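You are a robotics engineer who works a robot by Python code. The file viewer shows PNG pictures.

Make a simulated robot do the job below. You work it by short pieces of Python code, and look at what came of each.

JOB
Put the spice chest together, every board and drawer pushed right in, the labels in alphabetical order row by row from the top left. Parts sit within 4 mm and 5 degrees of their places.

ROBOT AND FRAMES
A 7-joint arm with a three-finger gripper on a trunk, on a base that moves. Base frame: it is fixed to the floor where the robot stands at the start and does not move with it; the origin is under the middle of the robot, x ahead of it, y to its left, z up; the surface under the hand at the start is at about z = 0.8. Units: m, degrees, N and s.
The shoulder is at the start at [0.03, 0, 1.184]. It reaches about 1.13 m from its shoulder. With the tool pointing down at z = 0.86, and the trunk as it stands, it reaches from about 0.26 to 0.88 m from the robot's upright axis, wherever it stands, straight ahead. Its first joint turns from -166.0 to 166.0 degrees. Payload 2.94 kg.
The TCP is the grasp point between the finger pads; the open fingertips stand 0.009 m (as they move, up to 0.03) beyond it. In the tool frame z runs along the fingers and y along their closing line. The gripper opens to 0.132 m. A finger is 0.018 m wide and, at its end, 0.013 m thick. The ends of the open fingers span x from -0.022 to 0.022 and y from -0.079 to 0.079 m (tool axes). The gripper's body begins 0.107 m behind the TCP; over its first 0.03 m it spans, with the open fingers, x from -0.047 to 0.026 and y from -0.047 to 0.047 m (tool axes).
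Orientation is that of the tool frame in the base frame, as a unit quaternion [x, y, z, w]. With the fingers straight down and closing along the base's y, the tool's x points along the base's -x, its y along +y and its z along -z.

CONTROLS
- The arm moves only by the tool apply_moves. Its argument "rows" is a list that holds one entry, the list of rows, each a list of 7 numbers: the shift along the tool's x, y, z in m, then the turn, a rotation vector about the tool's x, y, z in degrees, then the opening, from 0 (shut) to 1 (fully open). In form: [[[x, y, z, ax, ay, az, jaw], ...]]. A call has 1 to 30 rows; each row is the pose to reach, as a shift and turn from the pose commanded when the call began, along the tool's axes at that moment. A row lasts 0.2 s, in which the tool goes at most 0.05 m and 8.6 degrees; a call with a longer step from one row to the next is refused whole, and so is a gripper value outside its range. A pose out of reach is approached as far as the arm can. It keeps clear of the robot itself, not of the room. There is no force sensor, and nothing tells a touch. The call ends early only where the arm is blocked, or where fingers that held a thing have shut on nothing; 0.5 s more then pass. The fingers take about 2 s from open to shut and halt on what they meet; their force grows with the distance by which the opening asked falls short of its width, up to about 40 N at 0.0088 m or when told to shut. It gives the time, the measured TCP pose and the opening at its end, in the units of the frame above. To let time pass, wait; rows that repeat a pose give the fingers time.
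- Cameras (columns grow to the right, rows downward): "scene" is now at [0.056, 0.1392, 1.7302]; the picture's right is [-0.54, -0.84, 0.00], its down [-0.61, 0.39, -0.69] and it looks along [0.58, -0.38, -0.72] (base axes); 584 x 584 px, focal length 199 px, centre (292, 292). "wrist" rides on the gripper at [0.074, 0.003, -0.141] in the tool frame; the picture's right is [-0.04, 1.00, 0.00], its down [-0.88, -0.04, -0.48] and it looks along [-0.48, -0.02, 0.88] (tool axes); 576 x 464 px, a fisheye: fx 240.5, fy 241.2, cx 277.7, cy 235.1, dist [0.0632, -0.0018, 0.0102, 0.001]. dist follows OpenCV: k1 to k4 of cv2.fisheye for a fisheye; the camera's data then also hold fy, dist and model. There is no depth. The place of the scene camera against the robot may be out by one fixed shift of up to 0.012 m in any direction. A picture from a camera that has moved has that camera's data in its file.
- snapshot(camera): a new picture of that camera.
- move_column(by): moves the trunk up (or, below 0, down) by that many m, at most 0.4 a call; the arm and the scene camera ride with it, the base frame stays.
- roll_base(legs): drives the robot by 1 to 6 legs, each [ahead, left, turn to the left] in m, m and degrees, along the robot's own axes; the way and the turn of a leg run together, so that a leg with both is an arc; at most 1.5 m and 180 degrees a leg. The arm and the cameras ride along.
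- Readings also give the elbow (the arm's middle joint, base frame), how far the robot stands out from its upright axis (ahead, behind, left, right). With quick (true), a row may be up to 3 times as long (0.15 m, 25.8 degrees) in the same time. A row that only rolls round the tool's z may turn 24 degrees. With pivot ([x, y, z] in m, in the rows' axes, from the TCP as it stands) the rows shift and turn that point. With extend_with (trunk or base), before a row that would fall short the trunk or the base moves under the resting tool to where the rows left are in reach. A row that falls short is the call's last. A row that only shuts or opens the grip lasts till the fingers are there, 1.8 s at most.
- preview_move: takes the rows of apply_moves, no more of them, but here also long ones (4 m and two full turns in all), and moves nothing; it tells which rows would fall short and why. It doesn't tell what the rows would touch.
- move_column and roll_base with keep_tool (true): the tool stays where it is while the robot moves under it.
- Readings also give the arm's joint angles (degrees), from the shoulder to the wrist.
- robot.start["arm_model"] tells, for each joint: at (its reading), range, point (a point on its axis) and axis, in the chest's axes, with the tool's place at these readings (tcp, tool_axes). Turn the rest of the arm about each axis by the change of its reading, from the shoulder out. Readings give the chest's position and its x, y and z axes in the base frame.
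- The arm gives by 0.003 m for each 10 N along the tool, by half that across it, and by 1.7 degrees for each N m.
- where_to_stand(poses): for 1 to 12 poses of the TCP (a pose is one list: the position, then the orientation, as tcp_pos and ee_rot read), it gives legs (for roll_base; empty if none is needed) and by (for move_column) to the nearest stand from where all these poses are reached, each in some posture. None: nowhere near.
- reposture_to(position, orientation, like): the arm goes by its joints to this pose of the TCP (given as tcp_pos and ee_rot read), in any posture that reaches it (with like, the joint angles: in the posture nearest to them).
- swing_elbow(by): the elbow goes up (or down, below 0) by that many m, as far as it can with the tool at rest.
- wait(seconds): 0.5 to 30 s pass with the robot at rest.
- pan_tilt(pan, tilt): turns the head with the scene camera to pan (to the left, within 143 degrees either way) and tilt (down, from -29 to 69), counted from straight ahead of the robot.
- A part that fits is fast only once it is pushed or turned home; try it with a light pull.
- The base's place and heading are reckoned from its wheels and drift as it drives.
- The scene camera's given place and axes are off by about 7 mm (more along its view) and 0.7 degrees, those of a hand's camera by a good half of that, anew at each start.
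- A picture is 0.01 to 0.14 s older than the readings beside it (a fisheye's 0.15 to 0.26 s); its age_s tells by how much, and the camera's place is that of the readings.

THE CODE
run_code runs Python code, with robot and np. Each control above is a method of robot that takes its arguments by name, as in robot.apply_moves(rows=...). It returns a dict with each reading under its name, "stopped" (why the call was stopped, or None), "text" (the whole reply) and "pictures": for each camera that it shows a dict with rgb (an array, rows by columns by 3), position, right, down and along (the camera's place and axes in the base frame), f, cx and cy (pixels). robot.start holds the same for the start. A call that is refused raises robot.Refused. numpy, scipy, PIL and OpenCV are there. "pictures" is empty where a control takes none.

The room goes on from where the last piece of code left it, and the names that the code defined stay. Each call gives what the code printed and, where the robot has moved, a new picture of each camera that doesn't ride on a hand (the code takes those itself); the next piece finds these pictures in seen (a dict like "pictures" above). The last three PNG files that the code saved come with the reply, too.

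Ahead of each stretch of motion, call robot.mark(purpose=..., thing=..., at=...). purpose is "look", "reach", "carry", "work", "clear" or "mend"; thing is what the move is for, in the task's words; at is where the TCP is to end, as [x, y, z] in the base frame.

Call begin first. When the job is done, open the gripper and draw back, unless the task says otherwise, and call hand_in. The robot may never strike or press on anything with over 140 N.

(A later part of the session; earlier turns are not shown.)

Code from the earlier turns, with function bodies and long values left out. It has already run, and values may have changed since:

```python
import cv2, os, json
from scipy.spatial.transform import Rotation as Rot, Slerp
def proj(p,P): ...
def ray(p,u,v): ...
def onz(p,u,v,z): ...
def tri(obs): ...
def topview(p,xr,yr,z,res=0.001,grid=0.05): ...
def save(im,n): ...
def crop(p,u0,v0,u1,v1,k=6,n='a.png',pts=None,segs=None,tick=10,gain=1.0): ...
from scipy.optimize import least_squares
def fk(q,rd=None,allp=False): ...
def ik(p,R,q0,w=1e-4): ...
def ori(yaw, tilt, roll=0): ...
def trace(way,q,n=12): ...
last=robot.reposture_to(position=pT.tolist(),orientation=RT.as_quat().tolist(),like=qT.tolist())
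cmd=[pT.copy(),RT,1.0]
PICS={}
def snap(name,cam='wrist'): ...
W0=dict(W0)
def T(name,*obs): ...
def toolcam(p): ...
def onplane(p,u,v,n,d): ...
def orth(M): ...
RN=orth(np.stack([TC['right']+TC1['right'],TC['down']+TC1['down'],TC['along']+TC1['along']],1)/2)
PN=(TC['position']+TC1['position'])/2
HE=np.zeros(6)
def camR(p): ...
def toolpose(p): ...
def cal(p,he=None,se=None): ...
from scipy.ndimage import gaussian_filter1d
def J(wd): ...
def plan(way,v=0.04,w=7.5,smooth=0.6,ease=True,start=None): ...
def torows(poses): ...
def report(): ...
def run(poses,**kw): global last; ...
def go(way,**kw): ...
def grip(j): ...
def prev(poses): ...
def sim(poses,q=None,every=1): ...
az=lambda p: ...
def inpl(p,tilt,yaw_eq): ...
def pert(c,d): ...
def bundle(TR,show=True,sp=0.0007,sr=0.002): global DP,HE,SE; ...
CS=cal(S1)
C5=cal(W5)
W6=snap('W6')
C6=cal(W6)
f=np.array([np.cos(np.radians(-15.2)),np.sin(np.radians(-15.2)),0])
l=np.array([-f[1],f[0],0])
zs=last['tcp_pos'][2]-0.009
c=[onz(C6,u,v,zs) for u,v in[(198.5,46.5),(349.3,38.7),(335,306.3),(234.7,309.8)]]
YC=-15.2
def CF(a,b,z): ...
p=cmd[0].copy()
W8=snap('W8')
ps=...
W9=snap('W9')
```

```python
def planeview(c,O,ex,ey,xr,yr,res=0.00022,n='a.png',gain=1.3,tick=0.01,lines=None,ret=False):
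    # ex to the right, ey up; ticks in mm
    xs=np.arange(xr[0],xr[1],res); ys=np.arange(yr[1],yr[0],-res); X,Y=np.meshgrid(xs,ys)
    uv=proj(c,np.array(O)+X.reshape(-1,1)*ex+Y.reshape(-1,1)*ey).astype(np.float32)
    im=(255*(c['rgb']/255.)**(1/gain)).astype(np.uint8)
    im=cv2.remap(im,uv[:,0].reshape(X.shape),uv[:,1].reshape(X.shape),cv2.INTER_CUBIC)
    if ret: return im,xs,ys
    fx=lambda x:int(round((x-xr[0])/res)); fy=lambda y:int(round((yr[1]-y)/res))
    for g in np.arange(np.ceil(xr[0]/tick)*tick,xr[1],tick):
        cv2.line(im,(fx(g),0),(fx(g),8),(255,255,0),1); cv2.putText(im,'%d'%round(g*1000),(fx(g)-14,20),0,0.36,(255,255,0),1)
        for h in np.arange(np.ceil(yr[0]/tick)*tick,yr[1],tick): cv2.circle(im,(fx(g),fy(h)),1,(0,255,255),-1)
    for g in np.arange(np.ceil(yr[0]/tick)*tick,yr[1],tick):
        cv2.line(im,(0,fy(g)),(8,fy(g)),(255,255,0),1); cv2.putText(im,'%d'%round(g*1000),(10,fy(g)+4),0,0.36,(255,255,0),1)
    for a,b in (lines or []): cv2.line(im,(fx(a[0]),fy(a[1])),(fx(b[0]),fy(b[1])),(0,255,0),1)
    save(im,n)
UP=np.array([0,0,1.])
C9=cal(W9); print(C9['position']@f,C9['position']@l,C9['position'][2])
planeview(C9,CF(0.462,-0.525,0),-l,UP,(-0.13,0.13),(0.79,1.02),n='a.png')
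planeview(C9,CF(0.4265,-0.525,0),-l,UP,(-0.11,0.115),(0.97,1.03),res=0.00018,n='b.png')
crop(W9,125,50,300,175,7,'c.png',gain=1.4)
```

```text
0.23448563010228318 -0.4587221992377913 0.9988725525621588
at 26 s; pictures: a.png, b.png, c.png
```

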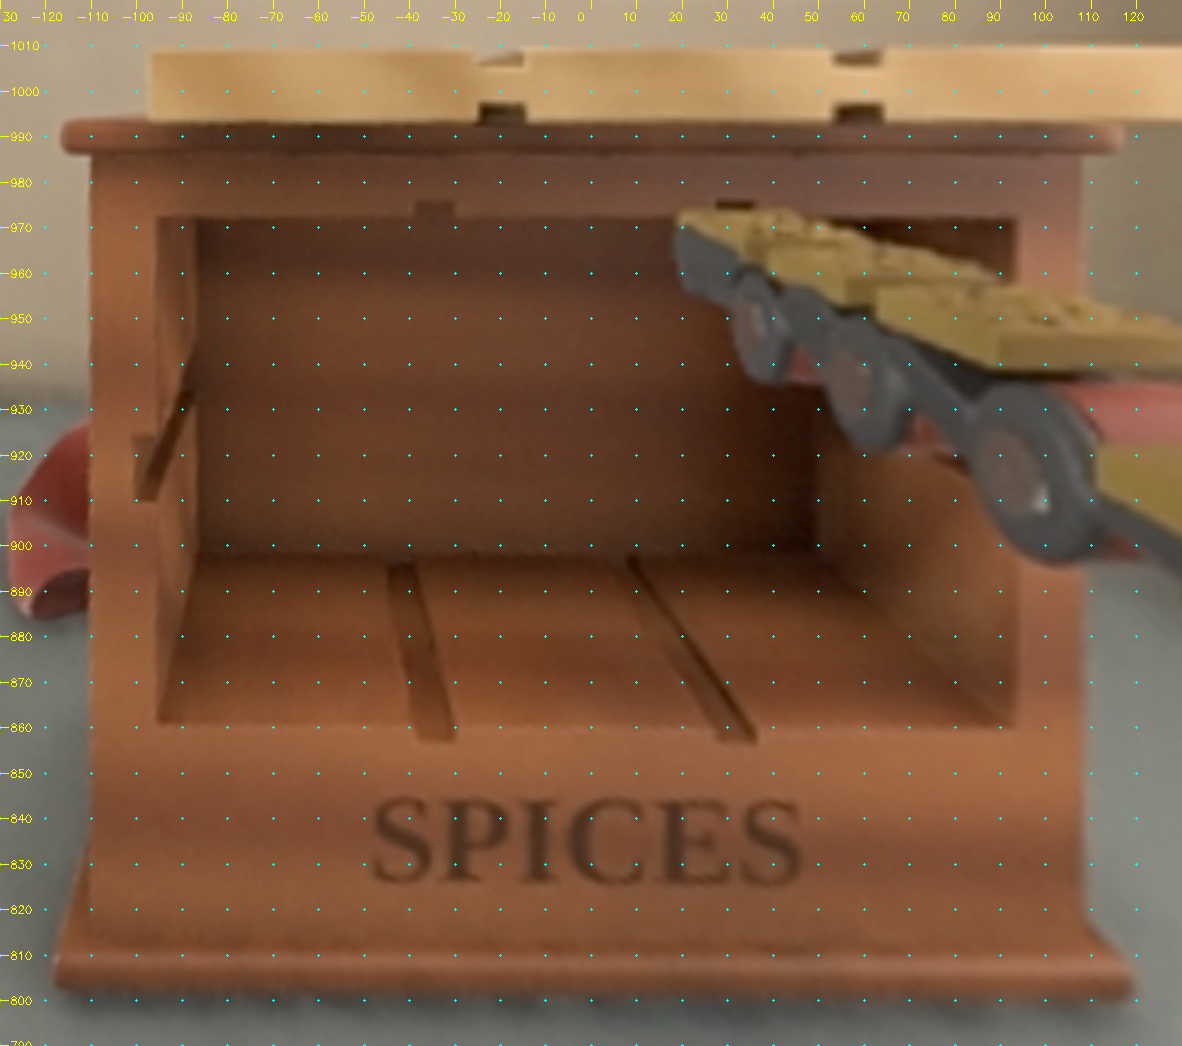

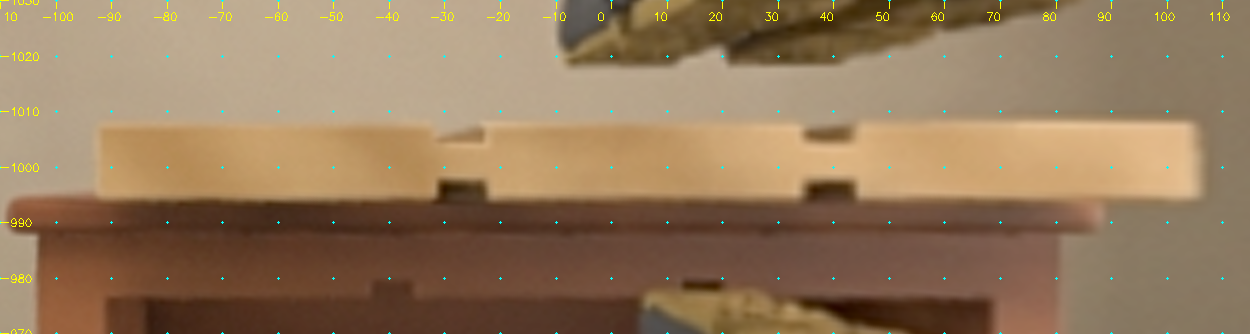

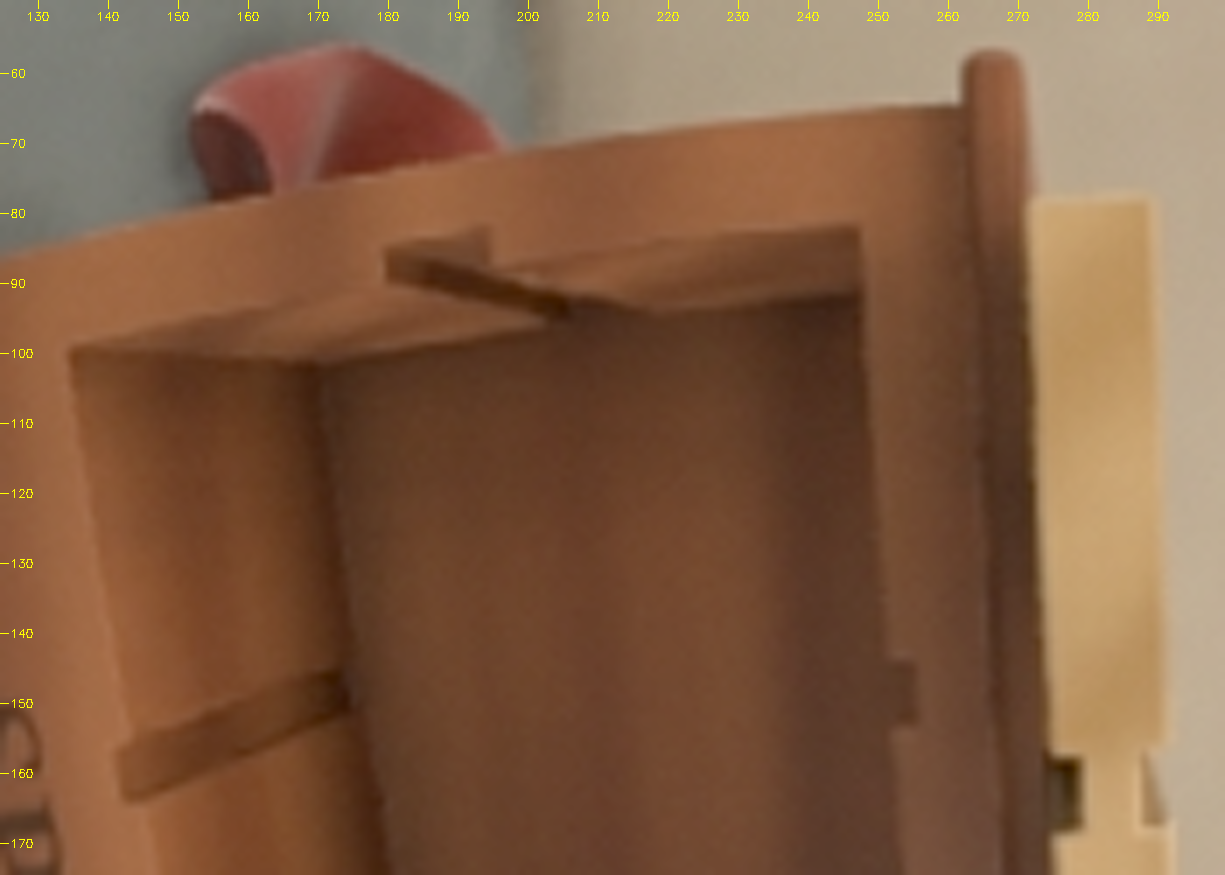

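```python
go([(CF(0.4225,-0.5315,1.0012),None,None)],v=0.02)
W10=snap('W10')
grip(0.0)
W11=snap('W11'); crop(W11,0,0,576,464,2,'a.png',tick=50)
C11=cal(W11)
planeview(C11,CF(0.462,-0.525,0),-l,UP,(-0.13,0.13),(0.79,1.02),n='b.png')
```

```text
t 28.0 stopped None tcp [0.269, -0.6248, 1.001] err mm [ 0.6 -1.1 -0.2] deg [-0.16  0.08  0.09] w 0.0356 q [92.1, 25.1, 63.7, 63.1, 101.6, 83.9, -62.9]
t 29.4 stopped None tcp [0.2698, -0.6236, 1.0037] err mm [1.4 0.1 2.5] deg [-0.21 -0.26 -0.15] w 0.014 q [92.1, 25.1, 63.7, 63.1, 101.8, 84.1, -62.8]
at 29 s; pictures: scene, a.png, b.png
```

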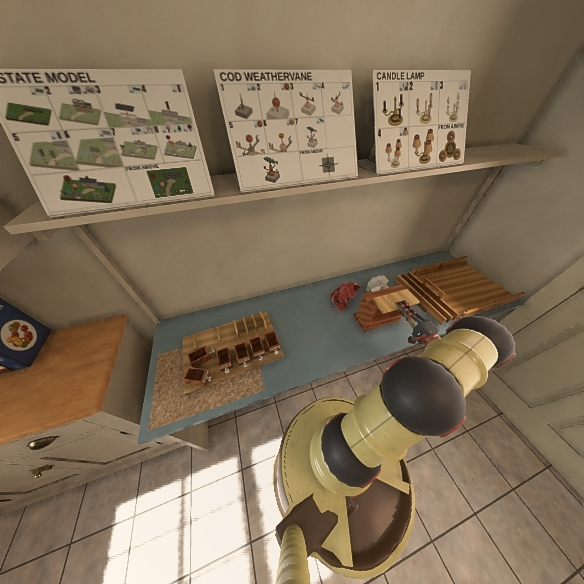

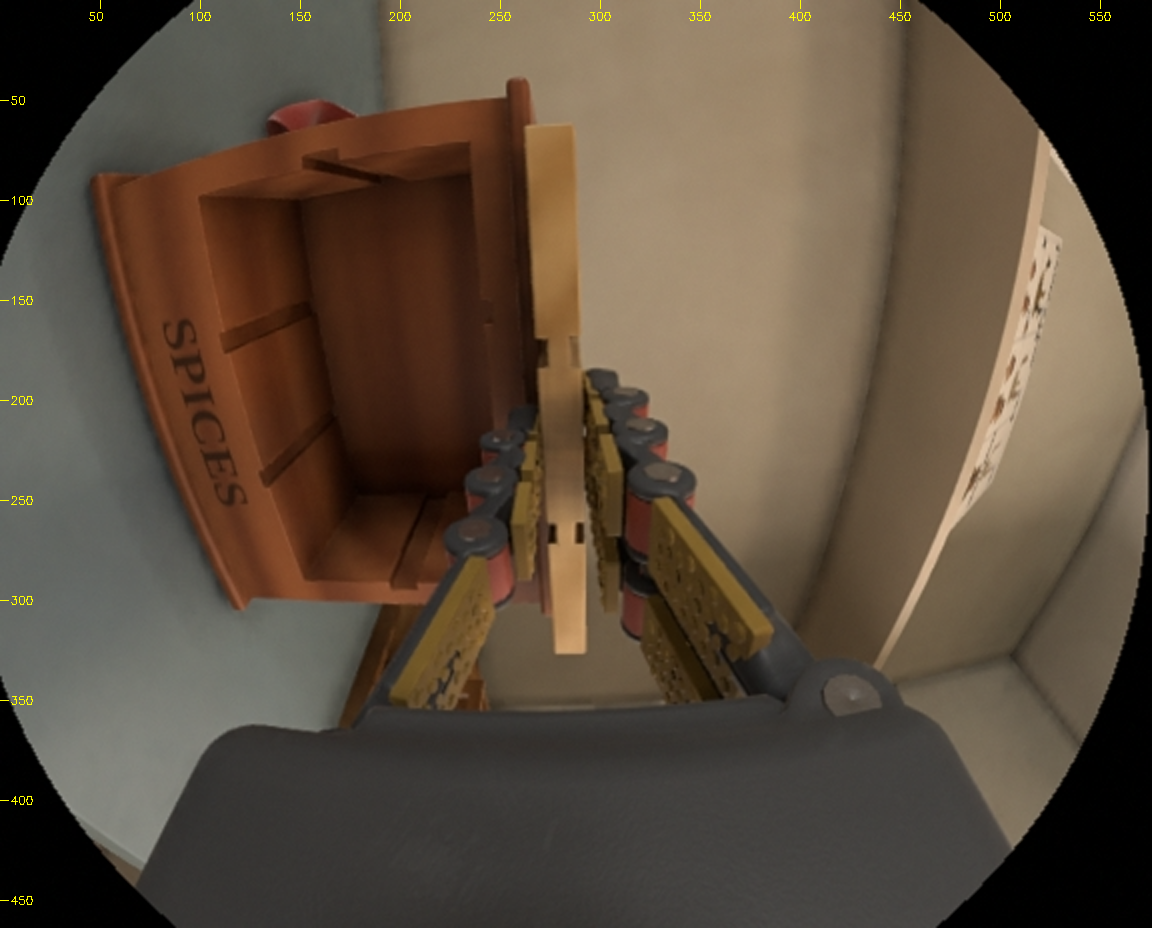

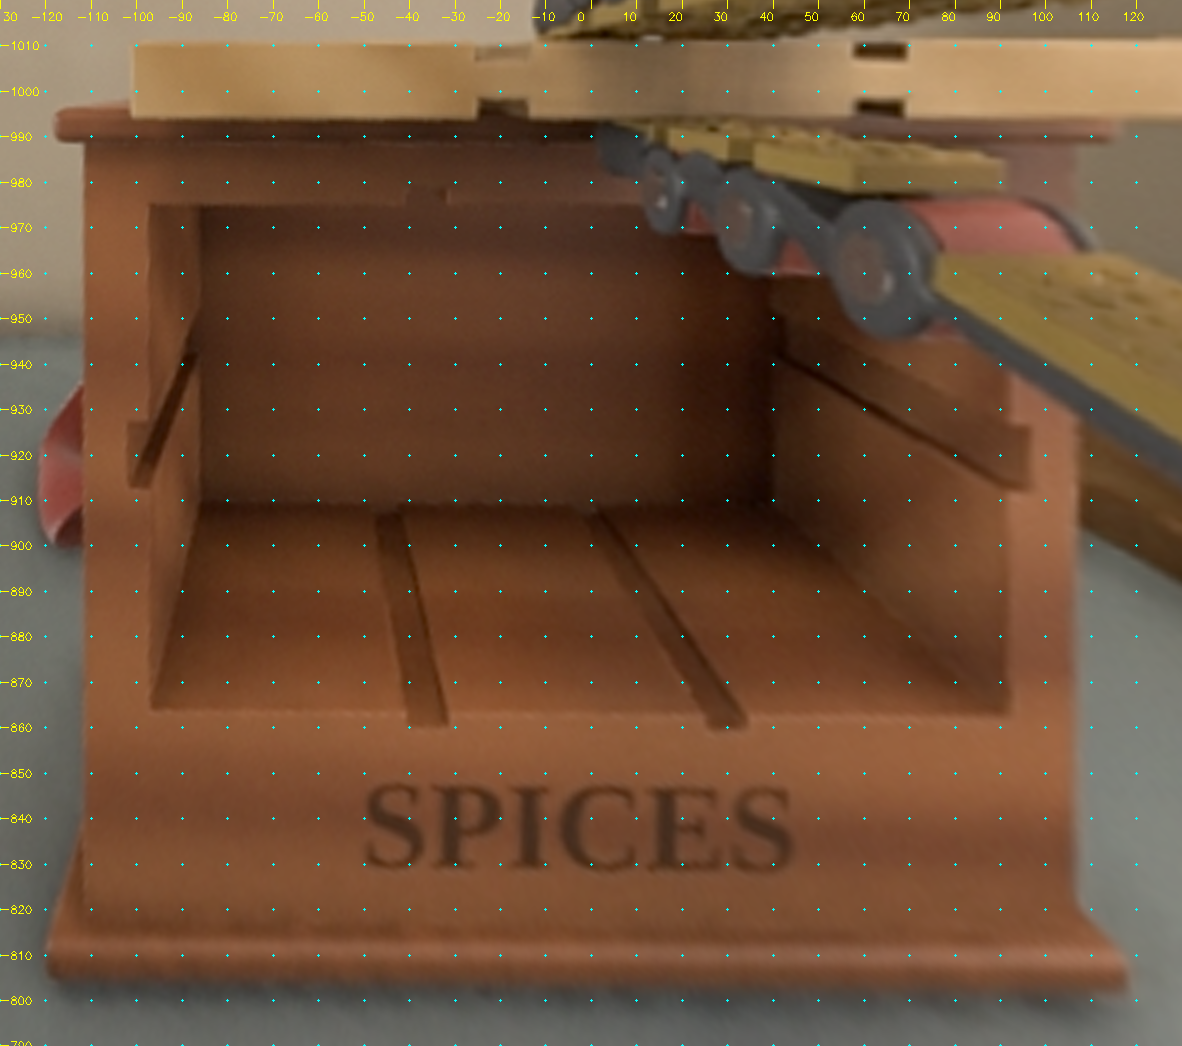

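```python
from scipy.ndimage import map_coordinates
def H(R,t):
    M=np.eye(4); M[:3,:3]=R.as_matrix() if isinstance(R,Rot) else R; M[:3,3]=t; return M
inv=np.linalg.inv
def app(M,P): return np.asarray(P)@M[:3,:3].T+M[:3,3]
def dH(x): return H(Rot.from_rotvec(x[3:6]),x[:3])
def camin(p,M):
    # camera of picture p in a frame in which the tool has pose M
    c=dict(p); c['position']=app(M,PN+HE[:3]); c['right'],c['down'],c['along']=(M[:3,:3]@Rot.from_rotvec(HE[3:]).as_matrix()@RN).T; return c
def tipz(wd): return -0.110+np.sqrt(0.0602**2-(wd/2+0.015-0.036)**2)+0.079
def fingerboxes(wd,m=0.003):
    t=tipz(wd); h=wd/2; I=np.eye(4)
    return [(I,[-0.009-m,-h-0.022-m,t-0.088],[0.009+m,-h+0.0015,t+m]),(I,[-0.022-m,h-0.0015,t-0.088],[0.022+m,h+0.022+m,t+m]),
            (I,[-0.009-m,-max(h+0.024,0.047),-0.11],[0.009+m,-min(h,0.02),t-0.08]),(I,[-0.022-m,min(h,0.02),-0.11],[0.022+m,max(h+0.024,0.047),t-0.08]),(I,[-0.05,-0.052,-0.2],[0.03,0.052,-0.102])]
def hidden(o,P,boxes):
    out=np.zeros(len(P),bool)
    for M,lo,hi in boxes:
        Mi=inv(M); a=app(Mi,o); d=app(Mi,P)-a; d=np.where(abs(d)<1e-9,1e-9,d)
        t0=(np.array(lo)-a)/d; t1=(np.array(hi)-a)/d; tn=np.minimum(t0,t1).max(1); tf=np.maximum(t0,t1).min(1)
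        out|=(tn<tf)&(tf>0)&(tn<0.998)
    return out
def measure(p,M,edges,boxes,rng=4,L=12,thr=2.0):
    # M: object pose in the tool frame; boxes in the tool frame
    c=camin(p,np.eye(4)); 
    if '_f' not in p: p['_f']=(255*(p['rgb']/255.)**0.8).astype(np.float32)
    im=p['_f']; out=[]; s=np.arange(-rng-2,rng+2.01,0.25)
    for ei,(a,b) in enumerate(edges):
        a=np.array(a);b=np.array(b); A,B=app(M,a),app(M,b); uv=proj(c,[A,B]); ln=np.linalg.norm(uv[1]-uv[0])
        if ln<4: continue
        e=min(1.5/ln,0.3); n=max(1,int(round(ln/L))); tb=np.linspace(e,1-e,n+1)
        for k in range(n):
            t=np.linspace(tb[k],tb[k+1],13); P=A+t[:,None]*(B-A)
            if hidden(c['position'],P,boxes).any(): continue
            q=proj(c,P); d=q[-1]-q[0]; d/=np.linalg.norm(d); nr=np.array([-d[1],d[0]])
            if q.min()<7 or q[:,0].max()>568 or q[:,1].max()>456 or np.hypot(q[:,0]-277.7,q[:,1]-235).max()>288: continue
            S=q[:,None,:]+s[None,:,None]*nr
            pr=np.stack([map_coordinates(im[...,ch],[S[...,1],S[...,0]],order=1).mean(0) for ch in range(3)],1)
            g3=gaussian_filter1d(pr,2.0,axis=0,order=1)*4; lum=g3@[0.3,0.59,0.11]
            g=np.sqrt(lum**2+0.15*((g3-lum[:,None])**2).sum(1))
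            cand=[i for i in range(8,len(s)-8) if g[i]>=g[i-1] and g[i]>g[i+1] and g[i]>thr]
            if not cand: continue
            i=max(cand,key=lambda i:g[i]*np.exp(-0.5*(s[i]/(rng*0.8))**2)); off=s[i]+0.25*0.5*(g[i-1]-g[i+1])/(g[i-1]-2*g[i]+g[i+1])
            out.append((ei,t[6],q[6]+off*nr,nr,min(1,g[i]/6)*min(1,np.sqrt(ln/L))))
    return out
def resid(p,M,edges,ms):
    if not ms: return np.zeros(0)
    E=np.array(edges); ei=np.array([m[0] for m in ms]); t=np.array([m[1] for m in ms])[:,None]
    P=app(M,E[ei,0]*(1-t)+E[ei,1]*t); uv=proj(camin(p,np.eye(4)),P)
    return ((uv-np.array([m[2] for m in ms]))*np.array([m[3] for m in ms])).sum(1)*np.array([m[4] for m in ms])
def fitpose(p,M,edges,selfboxes=(),boxes=None,rngs=(6,4,2.5,1.5),prior=(0.01,0.05),show=None,quiet=False,thr=2.0):
    boxes=fingerboxes(p['width']) if boxes is None else boxes; M0=M.copy(); x=np.zeros(6)
    pw=np.r_[[1/prior[0]]*3,[1/prior[1]]*3] if len(prior)==2 else 1/np.array(prior)
    for rg in rngs:
        M=M0@dH(x); ms=measure(p,M,edges,list(boxes)+[(M,lo,hi) for lo,hi in selfboxes],rg,thr=thr)
        r=least_squares(lambda x:np.r_[resid(p,M0@dH(x),edges,ms)/0.3,x*pw],x,loss='soft_l1' if rg>3 else 'cauchy',f_scale=1.5,x_scale=0.001); x=r.x
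    M=M0@dH(x); rr=resid(p,M,edges,ms); sd=np.sqrt(np.diag(inv(r.jac.T@r.jac+np.diag(pw**2)*1e-3)))
    if not quiet: print(' fit n',len(ms),'med px',round(float(np.median(abs(rr))),2),'moved mm',np.round(x[:3]*1000,1),'deg',np.round(np.degrees(x[3:]),2),'sd',np.round(sd[:3]*1000,2),np.round(np.degrees(sd[3:]),2))
    if show: drawfit(p,[(M,edges,ms)],show)
    return M,ms
def drawfit(p,items,n,k=None):
    c=camin(p,np.eye(4)); U=np.array([m[2] for _,_,ms in items for m in ms]); u0,v0=np.maximum(U.min(0)-20,0).astype(int); u1,v1=np.minimum(U.max(0)+20,[576,464]).astype(int)
    k=k or max(2,min(10,int(1150/max(u1-u0,v1-v0))))
    im=cv2.resize((255*(p['rgb'][v0:v1,u0:u1]/255.)**0.75).astype(np.uint8),None,fx=k,fy=k,interpolation=cv2.INTER_CUBIC); F=lambda uv:tuple(int(round(a)) for a in((uv-[u0,v0]+.5)*k-.5))
    for M,edges,ms in items:
        rr=resid(p,M,edges,ms)
        for m,r_ in zip(ms,rr):
            q=m[2]+m[3]*r_/m[4]; d=np.array([m[3][1],-m[3][0]])
            cv2.line(im,F(q-2*d),F(q+2*d),(0,255,0) if abs(r_/m[4])<0.6 else (255,0,255),1,cv2.LINE_AA)
    save(im,n)
CD=dict(a=0.0945,h=0.0558,D=0.089,o=0.1093,gh=0.0073,ga=0.0995,dc=0.0332,dw=0.0043,dd=0.0035,gz=0.0)
def chestedges(d=None,inner=True):
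    d=d or CD; a,h,D,o,gh,ga,dc,dw,dd,gz=[d[k] for k in('a','h','D','o','gh','ga','dc','dw','dd','gz')]; E=[]
    for s in(-1,1):
        E+=[([s*o,0,-0.07],[s*o,0,0.066]),([s*a,0,-h],[s*a,0,gz-gh]),([s*a,0,gz+gh],[s*a,0,h])]
        E+=[([x0,0,s*h],[x1,0,s*h]) for x0,x1 in((-a,-dc-dw),(-dc+dw,dc-dw),(dc+dw,a))]
        if inner:
            E+=[([s*ga,0,gz-gh],[s*ga,0,gz+gh]),([s*a,D,-h],[s*a,D,gz-gh]),([s*a,D,gz+gh],[s*a,D,h])]+[([x0,D,s*h],[x1,D,s*h]) for x0,x1 in((-a,-dc-dw),(-dc+dw,dc-dw),(dc+dw,a))]
            for t in(-1,1):
                E+=[([s*a,0,gz+t*gh],[s*ga,0,gz+t*gh]),([s*a,0,gz+t*gh],[s*a,D,gz+t*gh]),([s*a,0,t*h],[s*a,D,t*h]),([s*dc-dw,0,t*(h+dd)],[s*dc+dw,0,t*(h+dd)])]
                for u in(-1,1): E+=[([s*dc+u*dw,0,t*h],[s*dc+u*dw,D,t*h]),([s*dc+u*dw,0,t*h],[s*dc+u*dw,0,t*(h+dd)])]
    return E
e_=0.0004
def chestboxes():
    a,h,o=CD['a']+e_,CD['h']+e_,CD['o']-e_
    return [([-o,e_,-0.11],[-a,0.1,0.07]),([a,e_,-0.11],[o,0.1,0.07]),([-o,e_,-0.11],[o,0.1,-h]),([-o,e_,h],[o,0.1,0.07]),([-0.117,-0.007,0.069],[0.117,0.1,0.078])]
def toolH(p):
    t,R=toolpose(p); return H(R,t)
def frameH(yaw,pos): return H(Rot.from_euler('z',yaw-90,degrees=True),pos)
def desc(M): 
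    e=(Rot.from_matrix(M[:3,:3])).as_euler('ZXY',degrees=True); return 'pos %s yaw %.2f pitch %.2f roll %.2f'%(np.round(M[:3,3],4),(e[0]+90+180)%360-180,e[1],e[2])
WC=frameH(-15.2,CF(0.462,-0.5242,0.9165))
FM={}
for k in('W9','W10','W11'):
    p=PICS[k]; FM[k]=fitpose(p,inv(toolH(p))@WC,chestedges(),chestboxes(),show='a.png' if k=='W11' else None); print(k,desc(toolH(p)@FM[k][0]),'tool in chest',inv(FM[k][0])[:3,3])
```

```text
fit n 85 med px 0.12 moved mm [-0.6  0.5 -0.1] deg [-0.86 -0.06 -0.56] sd [0.1  0.25 0.11] [0.1  0.06 0.11]
W9 pos [ 0.3091 -0.6265  0.9164] yaw -15.76 pitch -0.86 roll -0.06 tool in chest [ 0.0085 -0.0901  0.0805]
 fit n 107 med px 0.13 moved mm [-2.5 -0.3  4. ] deg [-0.66 -0.12 -0.56] sd [0.08 0.17 0.09] [0.08 0.05 0.08]
W10 pos [ 0.3088 -0.6245  0.9205] yaw -15.76 pitch -0.66 roll -0.12 tool in chest [ 0.0103 -0.0394  0.0817]
 fit n 108 med px 0.13 moved mm [-2.4  1.2  2.4] deg [-0.77 -0.09 -0.66] sd [0.08 0.19 0.1 ] [0.1  0.05 0.08]
W11 pos [ 0.3102 -0.625   0.9189] yaw -15.86 pitch -0.77 roll -0.10 tool in chest [ 0.0105 -0.0406  0.0838]
at 29 s; pictures: a.png
```

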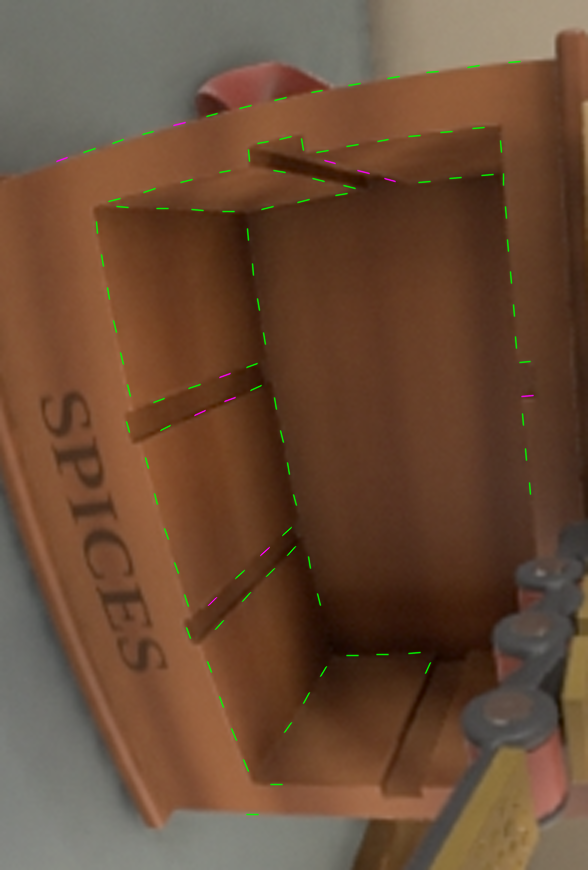

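```python
import time
for k,p in PICS.items():
    if k[0]=='W': t,R=toolpose(p); print(k,np.round((t-p['tcp'])*1000,1),np.round((Rot.from_matrix(R)*Rot.from_quat(p['quat']).inv()).as_rotvec(degrees=True),2),p['age_s'])
for i in range(2):
    r=robot.snapshot(camera='wrist'); print({k:v for k,v in r.items() if k!='pictures'})
    p=snap('W12'); print(toolpose(p)[0],cmd[0]); FM['W12']=fitpose(p,inv(toolH(p))@WC,chestedges(),chestboxes()); print(desc(toolH(p)@FM['W12'][0]),inv(FM['W12'][0])[:3,3])
```

```text
W0 [-0.2  0.3 -0.2] [0.02 0.02 0.06] 0.248
W1 [-0.3 -0.2 -0.2] [ 0.06  0.01 -0.03] 0.247
W2 [ 0.1 -0.3 -0.5] [0.09 0.   0.03] 0.242
W3 [-1.1 -0.3 -2.5] [-0.03 -0.05  0.07] 0.223
W4 [0.4 0.3 0.6] [ 0.03  0.19 -0.04] 0.238
W5 [ 1.7 -1.7 -1. ] [ 0.06 -0.03  0.12] 0.228
W6 [-1.1 -0.5  0.5] [ 0.03 -0.1   0.25] 0.224
W7 [ 0.4 -0.  -0.6] [ 0.04 -0.06  0.14] 0.222
W8 [-0.6  0.1 -0.2] [-0.09  0.    0.04] 0.221
W9 [ 0.9 -0.6 -2.4] [0.05 0.14 0.03] 0.247
W10 [0.  1.  1.7] [-0.09  0.   -0.11] 0.244
W11 [-0.4 -0.5 -0.4] [0.04 0.19 0.1 ] 0.241
{'stopped': None, 'text': 'taken', 'taken': ''}
[ 0.2694 -0.6241  1.0033] [ 0.2684 -0.6237  1.0012]
 fit n 108 med px 0.13 moved mm [-2.4  1.2  2.4] deg [-0.78 -0.1  -0.66] sd [0.08 0.19 0.1 ] [0.1  0.05 0.08]
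pos [ 0.3101 -0.625   0.9189] yaw -15.86 pitch -0.78 roll -0.10 [ 0.0105 -0.0406  0.0838]
{'stopped': None, 'text': 'taken', 'taken': ''}
[ 0.2694 -0.6241  1.0033] [ 0.2684 -0.6237  1.0012]
 fit n 108 med px 0.12 moved mm [-2.4  1.1  2.4] deg [-0.76 -0.1  -0.67] sd [0.08 0.19 0.1 ] [0.1  0.05 0.08]
pos [ 0.3101 -0.625   0.9189] yaw -15.87 pitch -0.76 roll -0.10 [ 0.0105 -0.0406  0.0838]
at 29 s; pictures: none, as the robot has not moved
```

```python
def fitdims(items,D,keys,edgefn,selfboxes=lambda:(),it=3,thr=2.0):
    # items: list of [pic,M,boxes]
    for _ in range(it):
        MS=[measure(p,M,edgefn(D),list(b)+[(M,lo,hi) for lo,hi in selfboxes()],2.0,thr=thr) for p,M,b in items]
        def fn(x):
            d=dict(D); d.update({k:D[k]+v for k,v in zip(keys,x)}); E=edgefn(d)
            return np.concatenate([resid(p,M@dH(x[len(keys)+6*i:][:6]),E,ms)/0.3 for i,((p,M,b),ms) in enumerate(zip(items,MS))]+[x[:len(keys)]/0.003,x[len(keys):]/0.02])
        r=least_squares(fn,np.zeros(len(keys)+6*len(items)),loss='cauchy',f_scale=1.5,x_scale=0.001)
        for k,v in zip(keys,r.x): D[k]+=v
        for i,itx in enumerate(items): itx[1]=itx[1]@dH(r.x[len(keys)+6*i:][:6])
    print({k:round(float(v)*1000,2) for k,v in D.items()})
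items=[[PICS[k],FM[k][0],fingerboxes(PICS[k]['width'],0.001)] for k in('W9','W10','W11')]
fitdims(items,CD,['h','D','o','gh','ga','dc','dw','dd','gz'],chestedges,chestboxes)
for p,M,b in items: print(desc(toolH(p)@M),inv(M)[:3,3])
MC11=items[2][1]; MC10=items[1][1]; MC9=items[0][1]
SD=dict(a=0.099,t=0.00675,D=0.088,dc=0.0332,dw=0.0044,dd=0.0033)
def shelfedges(d=None,deep=True):
    d=d or SD; a,t,D,dc,dw,dd=[d[k] for k in('a','t','D','dc','dw','dd')]; E=[]
    for s in(-1,1):
        E+=[([s*a,0,-t],[s*a,0,t])]+[([x0,0,s*t],[x1,0,s*t]) for x0,x1 in((-a,-dc-dw),(-dc+dw,dc-dw),(dc+dw,a))]
        for u in(-1,1):
            E+=[([s*dc-dw,0,u*(t-dd)],[s*dc+dw,0,u*(t-dd)])]+[([s*dc+v*dw,0,u*t],[s*dc+v*dw,0,u*(t-dd)]) for v in(-1,1)]
    return E
its=[]
for k,MC in(('W9',MC9),('W10',MC10),('W11',MC11)):
    p=PICS[k]; M,ms=fitpose(p,MC@H(np.eye(3),[0.0085,-0.0365,0.0838]),shelfedges(),boxes=[],prior=[0.01,0.01,0.01,0.001,0.05,0.05],show='a.png'); print(k,desc(inv(MC)@M)); its.append([p,M,[]])
fitdims(its,SD,['t','dc','dw','dd'],shelfedges)
for (p,M,b),MC in zip(its,(MC9,MC10,MC11)): print(desc(inv(MC)@M),M[:3,3])
print(its[2][1]); print(MC11)
crop(W11,255,150,305,200,20,'b.png'); crop(W10,255,150,305,200,20,'c.png')
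```

```text
{'a': 94.5, 'h': 56.09, 'D': 87.6, 'o': 109.12, 'gh': 7.38, 'ga': 99.43, 'dc': 32.85, 'dw': 4.63, 'dd': 3.62, 'gz': 0.47}
pos [ 0.3093 -0.6264  0.9162] yaw -15.85 pitch -0.32 roll -0.10 [ 0.0088 -0.0896  0.0815]
pos [ 0.3089 -0.6245  0.9203] yaw -15.84 pitch -0.11 roll -0.16 [ 0.0105 -0.0387  0.0823]
pos [ 0.3102 -0.625   0.9187] yaw -15.89 pitch -0.23 roll -0.10 [ 0.0105 -0.0399  0.0844]
 fit n 42 med px 0.16 moved mm [0.2 2.4 0.8] deg [-0.   -0.15 -0.94] sd [0.24 0.67 0.06] [0.06 0.06 0.47]
W9 pos [ 0.0087 -0.0341  0.0846] yaw 89.06 pitch 0.00 roll -0.15
 fit n 57 med px 0.18 moved mm [0.2 1.4 0.9] deg [-0.   -0.11 -0.35] sd [0.12 0.25 0.04] [0.06 0.04 0.25]
W10 pos [ 0.0087 -0.0351  0.0847] yaw 89.65 pitch -0.00 roll -0.11
 fit n 56 med px 0.23 moved mm [0.1 0.5 0.1] deg [-0.   -0.13 -0.29] sd [0.15 0.29 0.05] [0.06 0.04 0.24]
W11 pos [ 0.0086 -0.036   0.0839] yaw 89.71 pitch 0.00 roll -0.13
{'a': 99.0, 't': 6.72, 'D': 88.0, 'dc': 33.24, 'dw': 4.58, 'dd': 3.18}
pos [ 0.0081 -0.0331  0.0846] yaw 88.11 pitch -0.09 roll -0.13 [0.0001 0.0028 0.0564]
pos [ 0.0086 -0.035   0.0847] yaw 89.65 pitch -0.85 roll -0.11 [0.0018 0.0024 0.0037]
pos [ 0.0087 -0.036   0.0839] yaw 89.80 pitch -0.25 roll -0.13 [ 0.0018 -0.0005  0.0039]
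[[-0.9999 -0.0147  0.0015  0.0018]
 [ 0.0016 -0.0104  0.9999 -0.0005]
 [-0.0147  0.9998  0.0104  0.0039]
 [ 0.      0.      0.      1.    ]]
[[-0.9999 -0.0111 -0.0007  0.0101]
 [-0.0006 -0.006   1.     -0.0846]
 [-0.0111  0.9999  0.006   0.0395]
 [ 0.      0.      0.      1.    ]]
at 29 s; pictures: a.png, b.png, c.png
```

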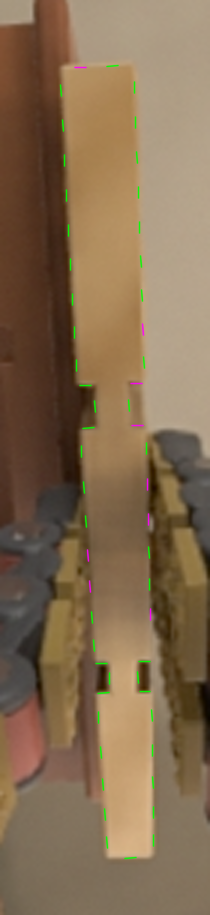

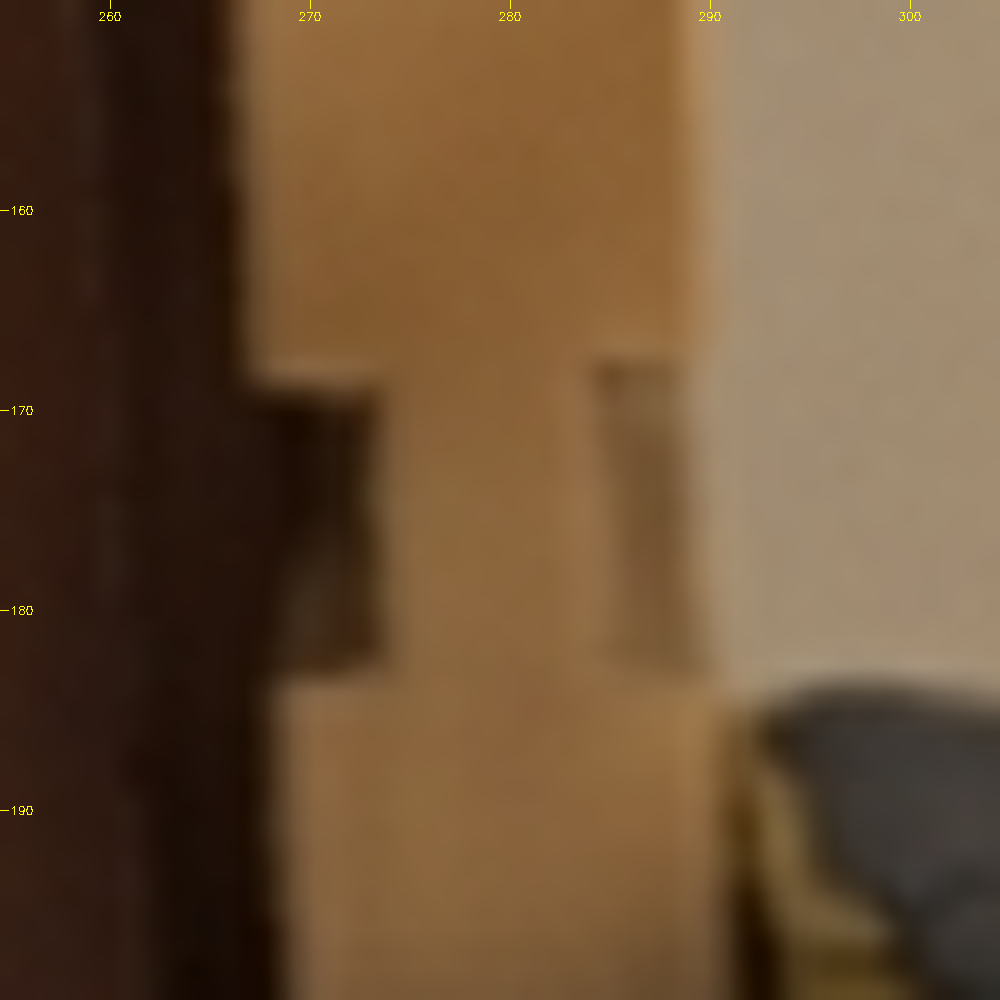

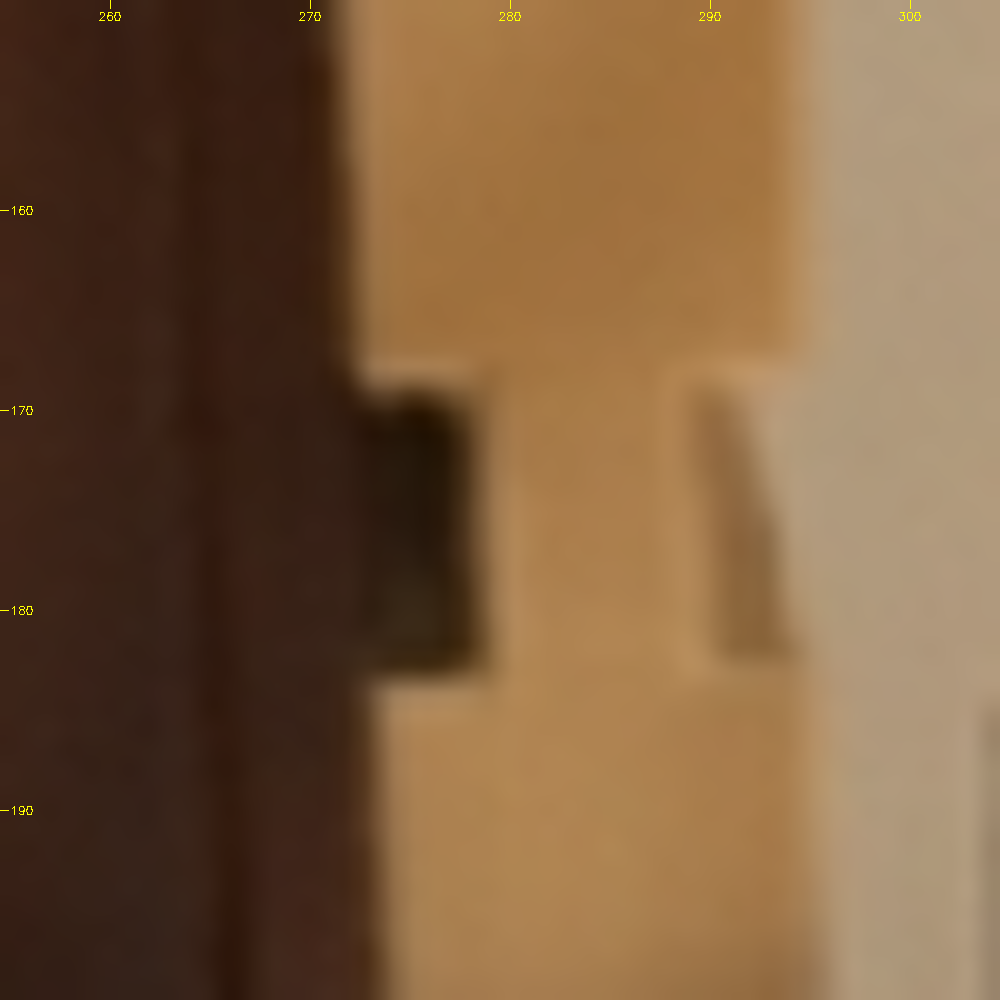

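```python
k_=CD['dc']/SD['dc']
for k in('a','t','dc','dw','dd'): SD[k]*=k_
SD['D']=0.0872
def Hc(): return H(cmd[1],cmd[0])
def PR(M,j=None): return (M[:3,3].copy(),Rot.from_matrix(M[:3,:3]),j)
def Tr(x,y,z,rx=0,ry=0,rz=0): return H(Rot.from_euler('ZXY',[rz,rx,ry],degrees=True),[x,y,z])
WC=Hc()@MC10; print(desc(WC))
G,_=fitpose(W11,MC11@Tr(0.0078,-0.0375,0.0839,rx=1.5,rz=-0.25),shelfedges(),boxes=[],prior=[0.01,0.01,0.01,0.001,0.05,0.05]); print(G)
robot.mark(purpose='carry',thing='shelf board',at=(WC@Tr(0,0,0)@inv(G))[:3,3].tolist())
go([(cmd[0]+[0,0,0.008],None,None),PR(WC@Tr(0.005,-0.106,0.092)@inv(G)),PR(WC@Tr(0.002,-0.108,0.06)@inv(G)),PR(WC@Tr(0,-0.101,0.002)@inv(G)),PR(WC@Tr(0,-0.094,CD['gz'])@inv(G))],v=0.025,smooth=0.35)
W13=snap('W13'); crop(W13,0,0,576,464,2,'a.png',tick=50); crop(W13,255,150,305,200,20,'b.png',gain=1.3); crop(W13,258,245,308,290,20,'c.png',gain=1.3)
```

```text
pos [ 0.3084 -0.624   0.9189] yaw -15.82 pitch -0.11 roll 0.11
 fit n 56 med px 0.23 moved mm [ 0.1 -0.2 -0. ] deg [-0.   -0.12  0.06] sd [0.14 0.29 0.05] [0.06 0.04 0.24]
[[-0.9999 -0.0144  0.0019  0.0026]
 [ 0.0016  0.0202  0.9998 -0.0005]
 [-0.0145  0.9997 -0.0202  0.0022]
 [ 0.      0.      0.      1.    ]]
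t 31.6 stopped None tcp [0.2143, -0.6006, 0.9212] err mm [-0.8 -0.3  1.1] deg [ 0.2   0.13 -0.19] w 0.014 q [98.1, 33.2, 65.1, 59.6, 96.1, 86.1, -67.9]
at 32 s; pictures: scene, a.png, b.png, c.png
```

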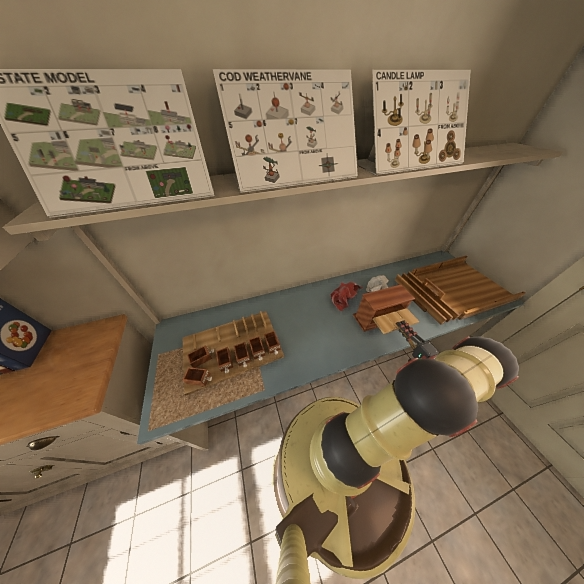

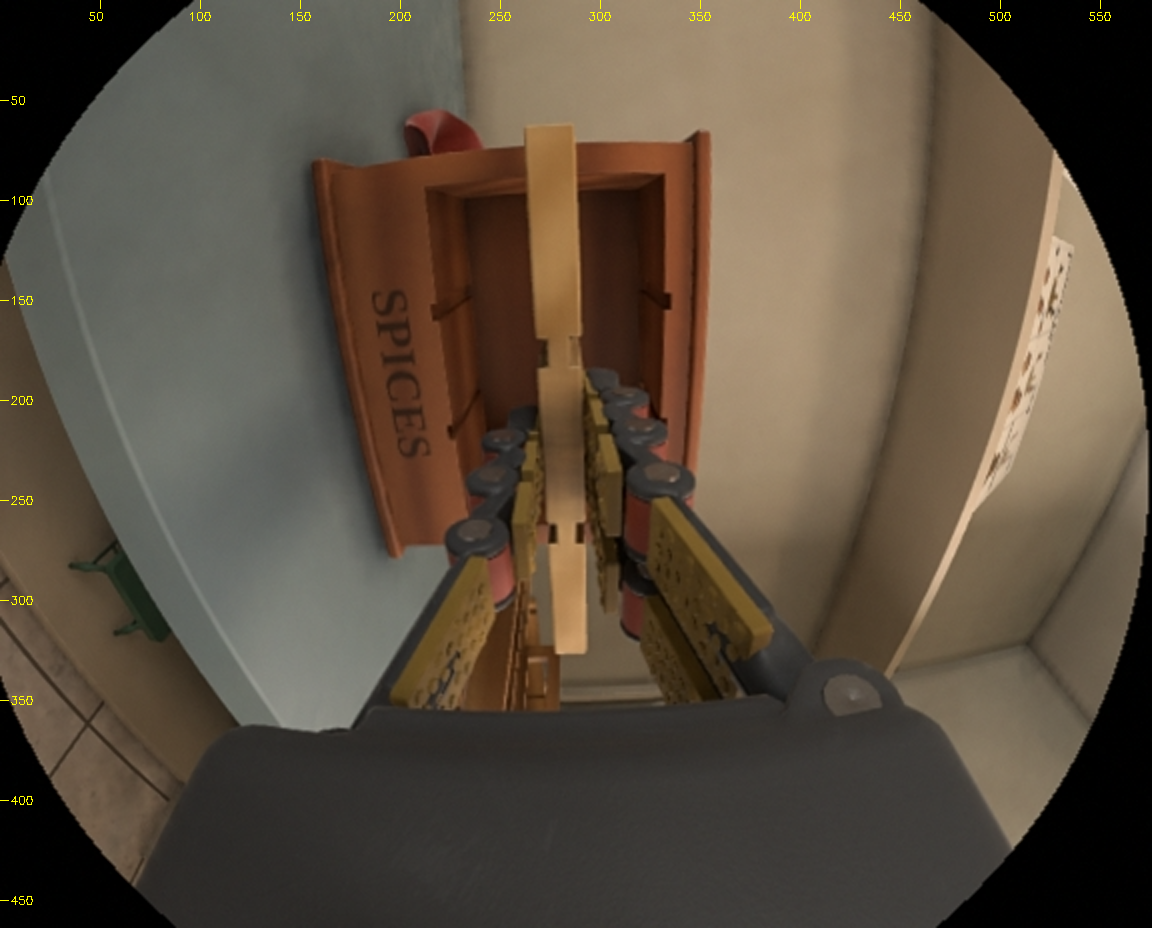

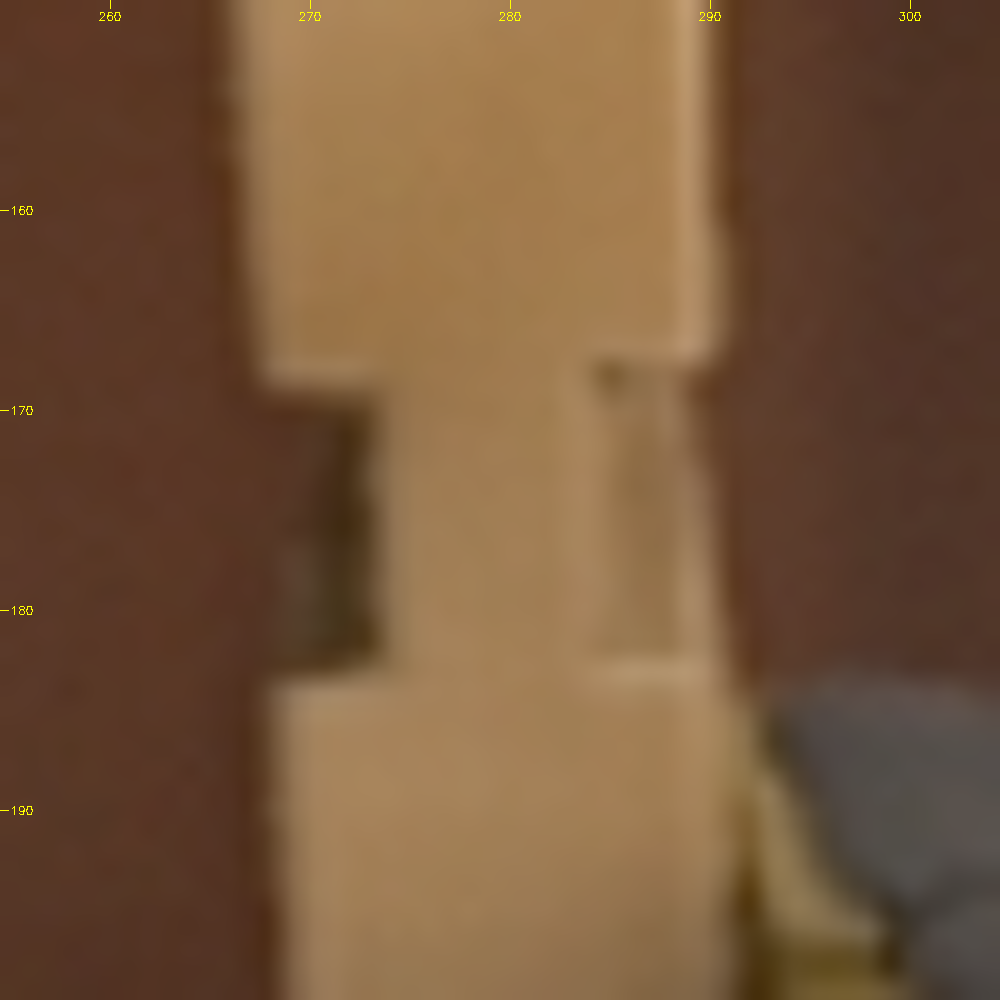

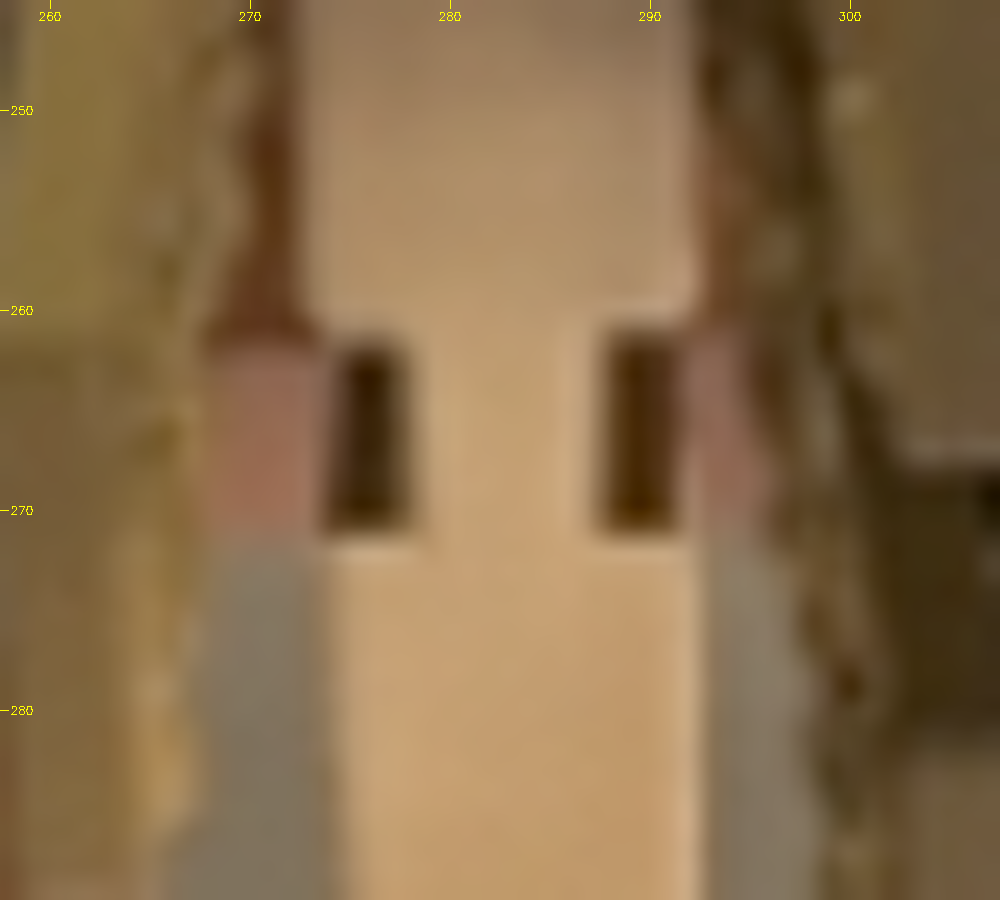

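```python
def shelfbox(G,m=0.002): return (G,[-SD['a']-m,0,-SD['t']-m],[SD['a']+m,SD['D'],SD['t']+m])
G13,_=fitpose(W13,G,shelfedges(),boxes=[],prior=[0.01,0.01,0.01,0.0005,0.05,0.05])
MC,ms=fitpose(W13,inv(Hc())@WC,chestedges(),chestboxes(),boxes=fingerboxes(0.014,0.001)+[shelfbox(G13)],show='a.png')
print(desc(Hc()@MC)); print('front',desc(inv(MC)@G13)); print('far',desc(inv(MC)@G13@Tr(0,SD['D'],0)))
c=camin(W13,inv(G13)); print('cam in shelf',c['position'])
planeview(c,[0,0,0],np.array([1,0,0.]),UP,(-0.05,-0.02),(-0.01,0.01),res=0.00003,tick=0.002,n='b.png')
im,xs,zs=planeview(c,[0,0,0],np.array([1,0,0.]),UP,(-0.05,-0.02),(-0.01,0.01),res=0.00005,ret=True); im=im.astype(float)
for x in np.arange(-0.046,-0.022,0.001):
    i=np.argmin(abs(xs-x)); pr=im[:,i-8:i+8].mean(1); g=gaussian_filter1d(pr[:,1],5,order=1); top=zs[np.argmax(np.where(zs>0.0045,g,-99))]
    g2=abs(gaussian_filter1d(pr[:,0]+pr[:,2],5,order=1)); bot=zs[np.argmax(np.where(zs<-0.0043,g2,-99))]
    print(round(x*1000,1),round(top*1000,2),round(bot*1000,2))
```

```text
fit n 57 med px 0.25 moved mm [ 0.  -0.1  0.2] deg [-0.    0.13  0.1 ] sd [0.13 0.27 0.05] [0.03 0.05 0.23]
 fit n 60 med px 0.14 moved mm [-0.9  2.3 -5.3] deg [-0.23 -0.18 -0.05] sd [0.12 0.31 0.11] [0.22 0.07 0.15]
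pos [ 0.3108 -0.6237  0.9135] yaw -15.87 pitch -0.34 roll -0.06
front pos [ 0.0011 -0.0964  0.0057] yaw 90.14 pitch 0.23 roll 0.30
far pos [ 0.0008 -0.0092  0.006 ] yaw 90.14 pitch 0.23 roll 0.30
cam in shelf [-0.0678 -0.1421  0.0037]
-46.0 6.7 -7.05
-45.0 6.65 -7.0
-44.0 6.65 -7.0
-43.0 6.65 -7.0
-42.0 6.7 -7.05
-41.0 6.8 -7.05
-40.0 6.9 -6.9
-39.0 6.8 -6.85
-38.0 6.6 -6.8
-37.0 5.8 -6.7
-36.0 5.85 -4.85
-35.0 6.1 -4.35
-34.0 6.4 -4.35
-33.0 6.5 -4.35
-32.0 6.5 -4.35
-31.0 6.55 -4.35
-30.0 6.6 -4.35
-29.0 6.7 -4.35
-28.0 6.8 -7.0
-27.0 7.35 -7.0
-26.0 7.65 -7.05
-25.0 8.05 -7.05
-24.0 8.5 -7.15
-23.0 8.9 -7.0
at 32 s; pictures: a.png, b.png
```

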